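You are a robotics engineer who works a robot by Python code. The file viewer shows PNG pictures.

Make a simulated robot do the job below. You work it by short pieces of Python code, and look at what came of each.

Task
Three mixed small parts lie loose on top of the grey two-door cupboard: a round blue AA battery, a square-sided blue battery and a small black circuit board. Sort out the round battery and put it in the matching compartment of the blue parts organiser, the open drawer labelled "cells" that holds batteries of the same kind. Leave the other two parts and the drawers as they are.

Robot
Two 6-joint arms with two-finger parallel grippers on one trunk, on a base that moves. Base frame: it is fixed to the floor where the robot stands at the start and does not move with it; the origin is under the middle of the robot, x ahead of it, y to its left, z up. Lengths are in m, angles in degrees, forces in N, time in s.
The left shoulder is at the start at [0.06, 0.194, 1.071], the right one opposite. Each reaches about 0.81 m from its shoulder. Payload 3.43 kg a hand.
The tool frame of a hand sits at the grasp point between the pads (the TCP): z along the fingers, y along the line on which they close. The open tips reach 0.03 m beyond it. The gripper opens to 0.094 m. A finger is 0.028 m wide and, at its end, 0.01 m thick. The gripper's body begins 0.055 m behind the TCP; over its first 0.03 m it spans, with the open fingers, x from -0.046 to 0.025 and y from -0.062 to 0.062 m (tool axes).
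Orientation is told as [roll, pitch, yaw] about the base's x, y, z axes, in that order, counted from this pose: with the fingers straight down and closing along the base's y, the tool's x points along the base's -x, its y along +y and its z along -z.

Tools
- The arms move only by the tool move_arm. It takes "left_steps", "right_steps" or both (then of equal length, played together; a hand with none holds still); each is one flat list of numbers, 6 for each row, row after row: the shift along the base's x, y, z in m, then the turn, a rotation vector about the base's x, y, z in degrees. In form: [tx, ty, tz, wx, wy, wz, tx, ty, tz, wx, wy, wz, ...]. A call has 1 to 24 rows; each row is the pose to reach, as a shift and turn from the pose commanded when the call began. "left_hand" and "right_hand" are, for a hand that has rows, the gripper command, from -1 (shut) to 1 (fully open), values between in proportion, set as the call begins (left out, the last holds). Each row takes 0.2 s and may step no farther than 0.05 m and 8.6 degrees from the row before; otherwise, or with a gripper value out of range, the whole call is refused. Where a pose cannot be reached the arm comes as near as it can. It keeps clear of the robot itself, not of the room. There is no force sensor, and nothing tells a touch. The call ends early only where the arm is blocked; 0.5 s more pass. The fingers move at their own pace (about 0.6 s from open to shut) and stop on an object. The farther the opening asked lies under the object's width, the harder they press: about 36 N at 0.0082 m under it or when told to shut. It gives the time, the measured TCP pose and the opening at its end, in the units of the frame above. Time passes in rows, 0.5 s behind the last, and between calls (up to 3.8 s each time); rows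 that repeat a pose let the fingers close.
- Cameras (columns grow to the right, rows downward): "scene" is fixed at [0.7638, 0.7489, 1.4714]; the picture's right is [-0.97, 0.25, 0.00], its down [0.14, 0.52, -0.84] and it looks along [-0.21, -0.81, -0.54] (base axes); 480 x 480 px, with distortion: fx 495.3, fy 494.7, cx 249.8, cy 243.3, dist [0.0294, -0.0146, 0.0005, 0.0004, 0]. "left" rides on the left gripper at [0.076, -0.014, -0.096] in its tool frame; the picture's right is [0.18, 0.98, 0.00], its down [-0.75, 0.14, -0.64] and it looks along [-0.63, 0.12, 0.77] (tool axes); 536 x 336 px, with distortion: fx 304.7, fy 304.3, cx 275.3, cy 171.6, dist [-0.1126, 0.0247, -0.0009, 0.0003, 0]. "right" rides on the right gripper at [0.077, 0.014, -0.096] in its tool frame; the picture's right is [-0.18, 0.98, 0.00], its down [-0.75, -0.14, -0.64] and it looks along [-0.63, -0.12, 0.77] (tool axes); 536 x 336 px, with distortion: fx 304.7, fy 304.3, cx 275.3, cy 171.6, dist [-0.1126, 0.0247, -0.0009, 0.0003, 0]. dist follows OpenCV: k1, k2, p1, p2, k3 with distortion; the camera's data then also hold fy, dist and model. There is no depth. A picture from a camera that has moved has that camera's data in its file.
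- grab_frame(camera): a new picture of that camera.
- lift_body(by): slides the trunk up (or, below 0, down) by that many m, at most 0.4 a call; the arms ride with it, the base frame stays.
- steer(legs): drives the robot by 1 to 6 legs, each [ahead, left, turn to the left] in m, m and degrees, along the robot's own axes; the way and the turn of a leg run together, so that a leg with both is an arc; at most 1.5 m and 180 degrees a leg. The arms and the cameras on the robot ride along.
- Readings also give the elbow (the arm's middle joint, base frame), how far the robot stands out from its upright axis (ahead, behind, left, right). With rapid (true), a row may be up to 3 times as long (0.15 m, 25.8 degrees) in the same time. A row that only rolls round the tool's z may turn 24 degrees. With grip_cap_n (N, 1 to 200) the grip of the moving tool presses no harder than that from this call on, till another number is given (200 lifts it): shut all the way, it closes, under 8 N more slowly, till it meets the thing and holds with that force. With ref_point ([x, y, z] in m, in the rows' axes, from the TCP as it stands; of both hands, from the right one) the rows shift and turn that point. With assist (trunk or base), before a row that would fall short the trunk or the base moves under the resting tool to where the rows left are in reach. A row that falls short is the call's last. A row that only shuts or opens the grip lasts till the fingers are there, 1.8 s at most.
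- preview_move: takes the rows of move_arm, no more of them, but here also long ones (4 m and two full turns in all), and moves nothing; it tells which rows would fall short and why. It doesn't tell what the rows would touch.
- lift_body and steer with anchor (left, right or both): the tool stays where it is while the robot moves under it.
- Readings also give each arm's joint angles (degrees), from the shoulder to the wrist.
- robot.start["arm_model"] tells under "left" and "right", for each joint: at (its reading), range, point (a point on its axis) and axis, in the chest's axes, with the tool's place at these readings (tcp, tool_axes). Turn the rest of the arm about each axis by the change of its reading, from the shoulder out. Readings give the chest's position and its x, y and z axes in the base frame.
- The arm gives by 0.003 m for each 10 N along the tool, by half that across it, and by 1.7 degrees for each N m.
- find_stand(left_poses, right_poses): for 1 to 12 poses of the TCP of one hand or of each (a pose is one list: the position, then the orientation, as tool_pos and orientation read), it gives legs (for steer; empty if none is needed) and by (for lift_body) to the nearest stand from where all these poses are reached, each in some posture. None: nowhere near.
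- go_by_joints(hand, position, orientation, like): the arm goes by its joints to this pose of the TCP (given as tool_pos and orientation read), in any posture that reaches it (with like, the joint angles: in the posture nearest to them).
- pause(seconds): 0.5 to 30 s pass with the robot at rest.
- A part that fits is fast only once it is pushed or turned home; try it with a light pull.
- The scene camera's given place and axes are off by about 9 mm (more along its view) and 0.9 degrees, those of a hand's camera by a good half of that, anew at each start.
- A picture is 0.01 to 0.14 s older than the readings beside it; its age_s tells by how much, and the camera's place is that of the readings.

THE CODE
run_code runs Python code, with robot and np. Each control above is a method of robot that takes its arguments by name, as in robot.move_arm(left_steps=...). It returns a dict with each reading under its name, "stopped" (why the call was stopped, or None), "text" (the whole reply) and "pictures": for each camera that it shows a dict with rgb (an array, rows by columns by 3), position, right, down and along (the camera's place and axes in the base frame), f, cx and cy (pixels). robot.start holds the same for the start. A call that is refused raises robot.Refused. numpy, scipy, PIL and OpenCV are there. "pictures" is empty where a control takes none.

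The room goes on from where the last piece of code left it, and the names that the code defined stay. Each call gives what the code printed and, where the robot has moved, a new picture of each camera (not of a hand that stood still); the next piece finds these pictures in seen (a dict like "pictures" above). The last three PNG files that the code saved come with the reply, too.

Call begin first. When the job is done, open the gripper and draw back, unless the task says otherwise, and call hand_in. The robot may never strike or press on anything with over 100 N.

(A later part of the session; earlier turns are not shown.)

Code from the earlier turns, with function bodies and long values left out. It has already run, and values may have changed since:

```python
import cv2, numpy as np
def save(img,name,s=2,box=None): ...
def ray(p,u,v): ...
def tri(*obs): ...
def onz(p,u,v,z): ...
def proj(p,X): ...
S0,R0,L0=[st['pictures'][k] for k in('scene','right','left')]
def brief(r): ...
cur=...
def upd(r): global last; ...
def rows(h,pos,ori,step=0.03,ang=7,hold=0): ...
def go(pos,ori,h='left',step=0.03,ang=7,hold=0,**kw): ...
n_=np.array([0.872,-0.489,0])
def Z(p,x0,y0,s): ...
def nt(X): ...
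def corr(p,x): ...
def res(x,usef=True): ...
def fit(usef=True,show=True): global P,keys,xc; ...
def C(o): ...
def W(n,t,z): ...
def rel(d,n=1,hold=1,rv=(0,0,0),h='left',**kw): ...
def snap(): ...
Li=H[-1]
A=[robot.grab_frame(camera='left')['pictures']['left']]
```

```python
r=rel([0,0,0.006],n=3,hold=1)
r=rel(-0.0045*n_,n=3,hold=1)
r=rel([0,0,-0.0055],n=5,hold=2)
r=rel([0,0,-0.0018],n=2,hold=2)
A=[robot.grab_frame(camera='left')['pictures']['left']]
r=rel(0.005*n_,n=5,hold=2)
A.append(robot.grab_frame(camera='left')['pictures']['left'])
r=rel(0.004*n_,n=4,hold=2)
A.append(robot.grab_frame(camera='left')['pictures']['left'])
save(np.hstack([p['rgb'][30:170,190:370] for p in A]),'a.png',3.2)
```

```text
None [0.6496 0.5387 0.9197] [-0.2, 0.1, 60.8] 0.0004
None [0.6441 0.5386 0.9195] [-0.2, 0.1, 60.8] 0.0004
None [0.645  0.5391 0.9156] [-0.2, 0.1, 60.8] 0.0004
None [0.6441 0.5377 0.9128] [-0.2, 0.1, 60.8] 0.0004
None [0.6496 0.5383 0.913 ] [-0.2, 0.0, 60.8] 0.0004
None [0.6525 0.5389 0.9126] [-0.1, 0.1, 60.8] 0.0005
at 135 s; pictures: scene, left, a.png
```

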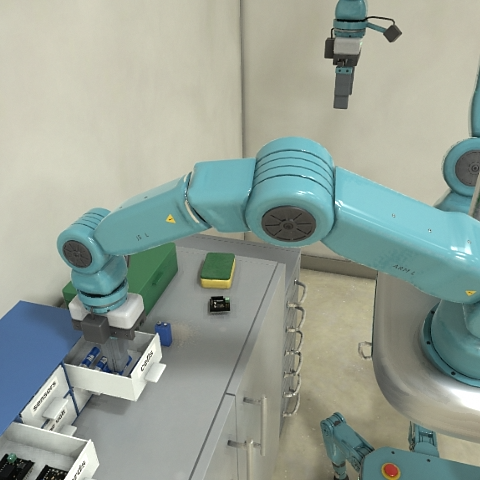

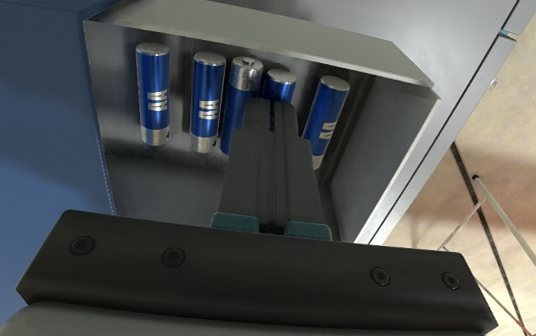

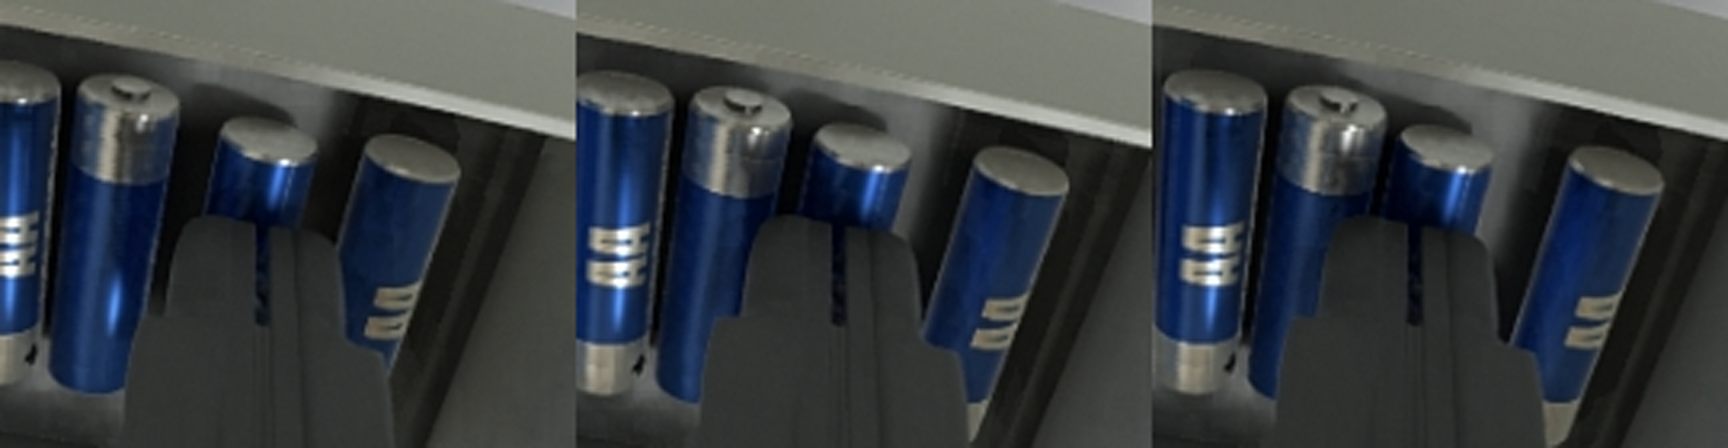

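```python
r=rel(0.0025*n_,n=3,hold=2)
for i in range(3): r=rel([0,0,0.0025],n=3,hold=1)
r=rel([0,0,0.055],n=8,hold=1)
r=go(W(0.6672,0.5339,0.9778),[0,0,60.6],step=0.01,hold=6,left_hand=0.06/0.047-1,grip_cap_n=200)
Lp=robot.grab_frame(camera='left')['pictures']['left']
save(np.vstack([Li['rgb'][0:140,170:410],Lp['rgb'][0:140,170:410]]),'a.png',4.5)
```

```text
None [0.6565 0.5394 0.9127] [-0.2, 0.1, 60.8] 0.0004
None [0.6557 0.5394 0.9141] [-0.1, 0.1, 60.8] 0.0004
None [0.6562 0.5386 0.9169] [-0.2, 0.1, 60.8] 0.0004
None [0.6547 0.5383 0.9205] [-0.2, 0.1, 60.8] 0.0004
None [0.6546 0.5402 0.9754] [-0.1, 0.1, 60.8] 0.0004
None [0.8427, 0.1376, 0.9765] [-0.2, 0.1, 60.8] 0.0603 [3.9, 50.6, 0.0, 55.4, -20.8, 73.5, 91.7] [0.1779, 0.1923, 1.0711]
at 143 s; pictures: scene, left, a.png
```

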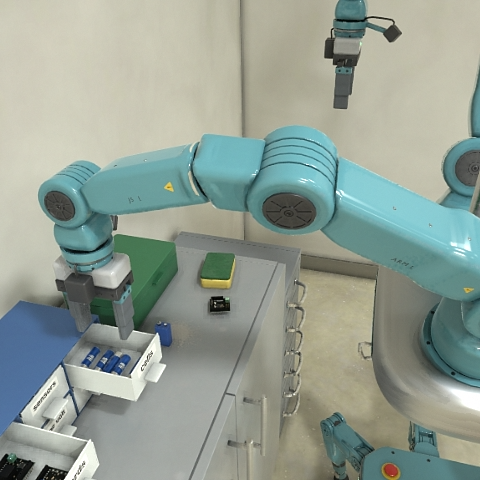

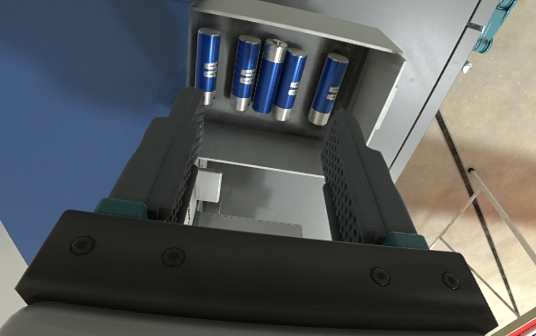

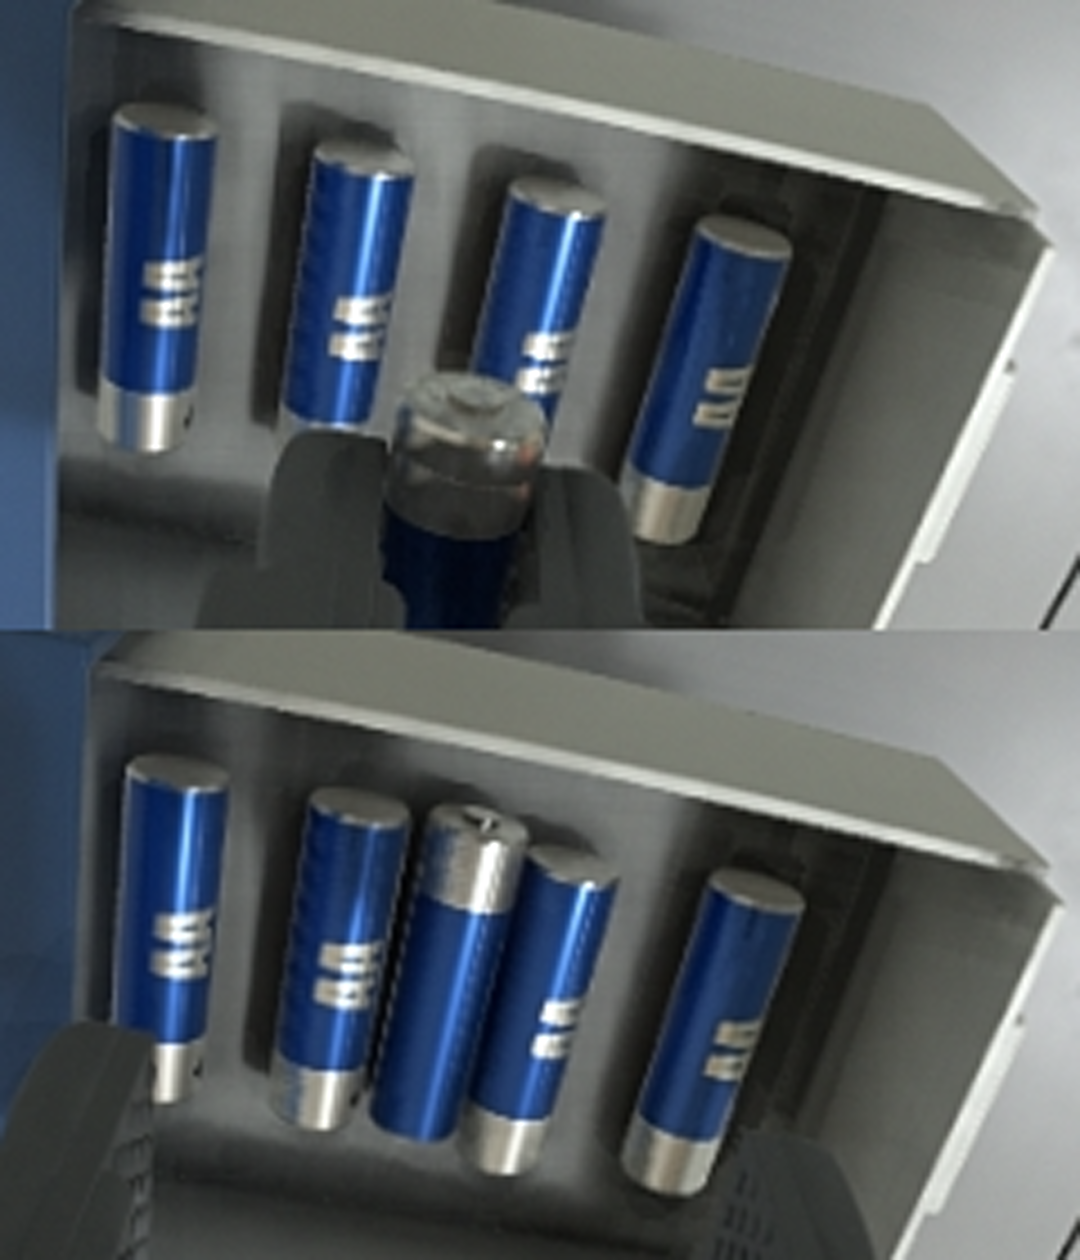

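```python
r=go(W(0.66,0.52,1.08),[0,0,60.7],step=0.02,left_hand=1)
r=go(W(0.42,0.45,1.18),[0,0,-29.2],step=0.025,ang=6,hold=1)
robot.pause(seconds=2)
Sf=robot.grab_frame(camera='scene')['pictures']['scene']
save(np.hstack([S0['rgb'][220:480,0:310],Sf['rgb'][220:480,0:310]]),'a.png',2.8)
dd=np.abs(cv2.GaussianBlur(S0['rgb'],(3,3),0).astype(int)-cv2.GaussianBlur(Sf['rgb'],(3,3),0).astype(int)).max(2)
save(np.clip(dd*4,0,255).astype(np.uint8)[220:480,0:310],'b.png',3)
```

```text
None [0.8296, 0.1312, 1.0803] [0.2, 0.2, 60.7] 0.094 [-0.9, 47.7, 0.0, 42.0, -19.8, 90.7, 90.6] [0.1779, 0.1924, 1.0711]
None [0.5883, 0.1863, 1.1804] [-0.2, 0.1, -29.3] 0.094 [-19.8, 0.6, 0.0, 101.1, -18.8, 85.5, 22.3] [0.1781, 0.1922, 1.0711]
at 150 s; pictures: scene, left, a.png, b.png
```

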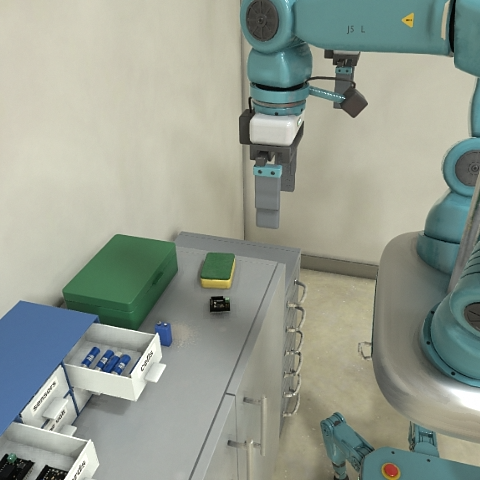

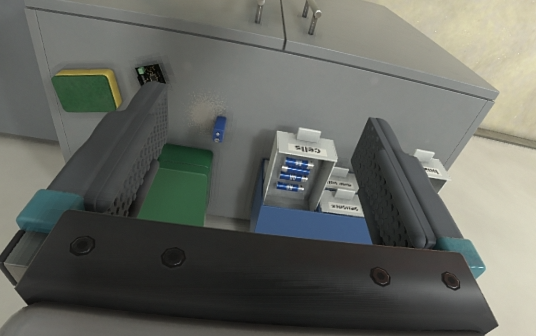

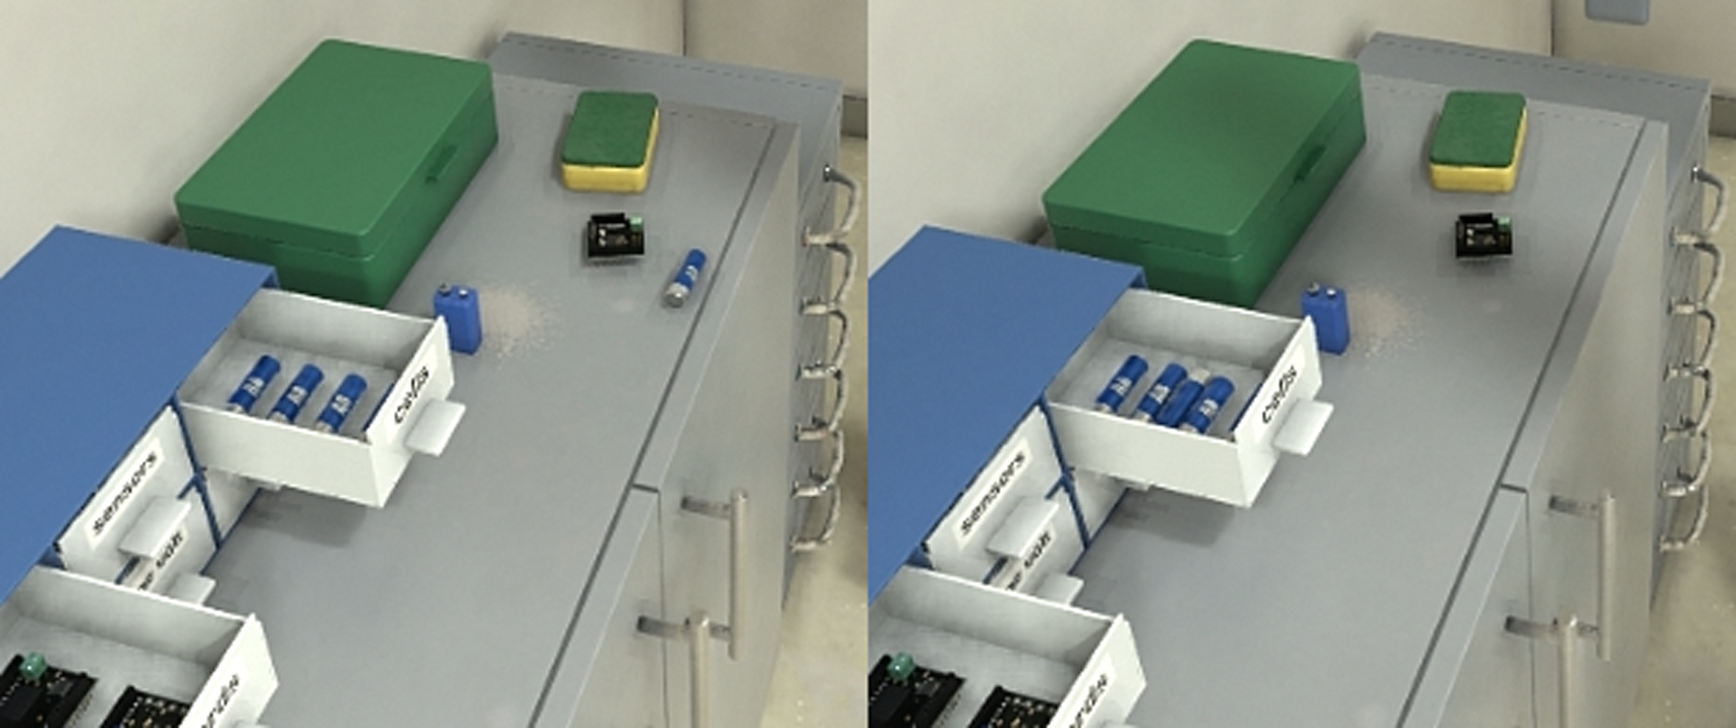

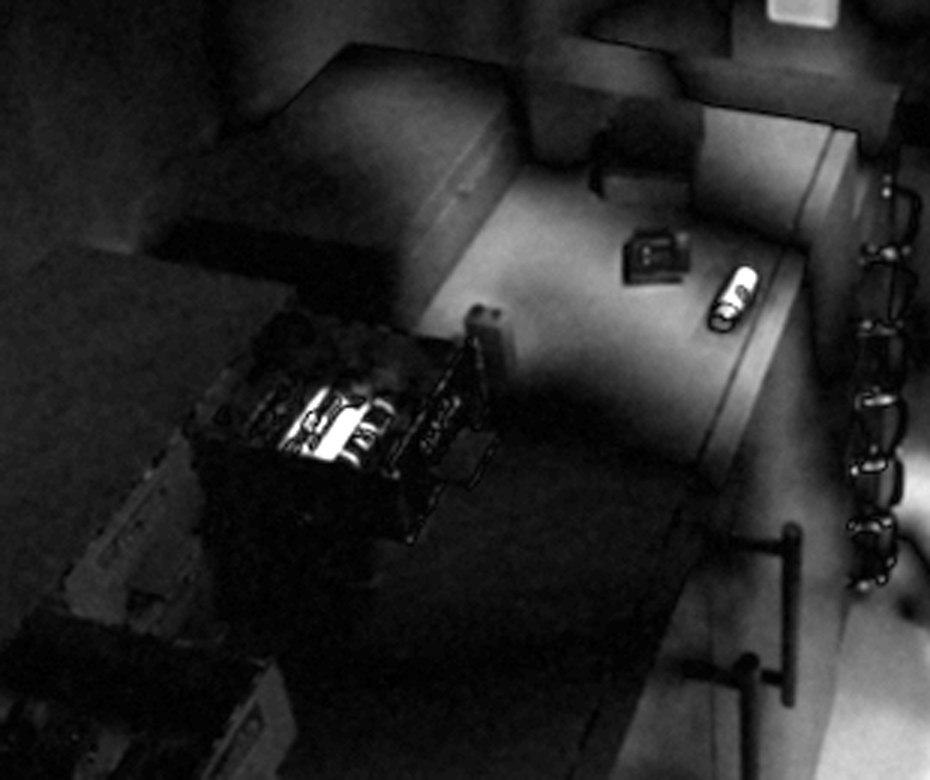

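Request:
hand_in()

```text
Handed in.
```

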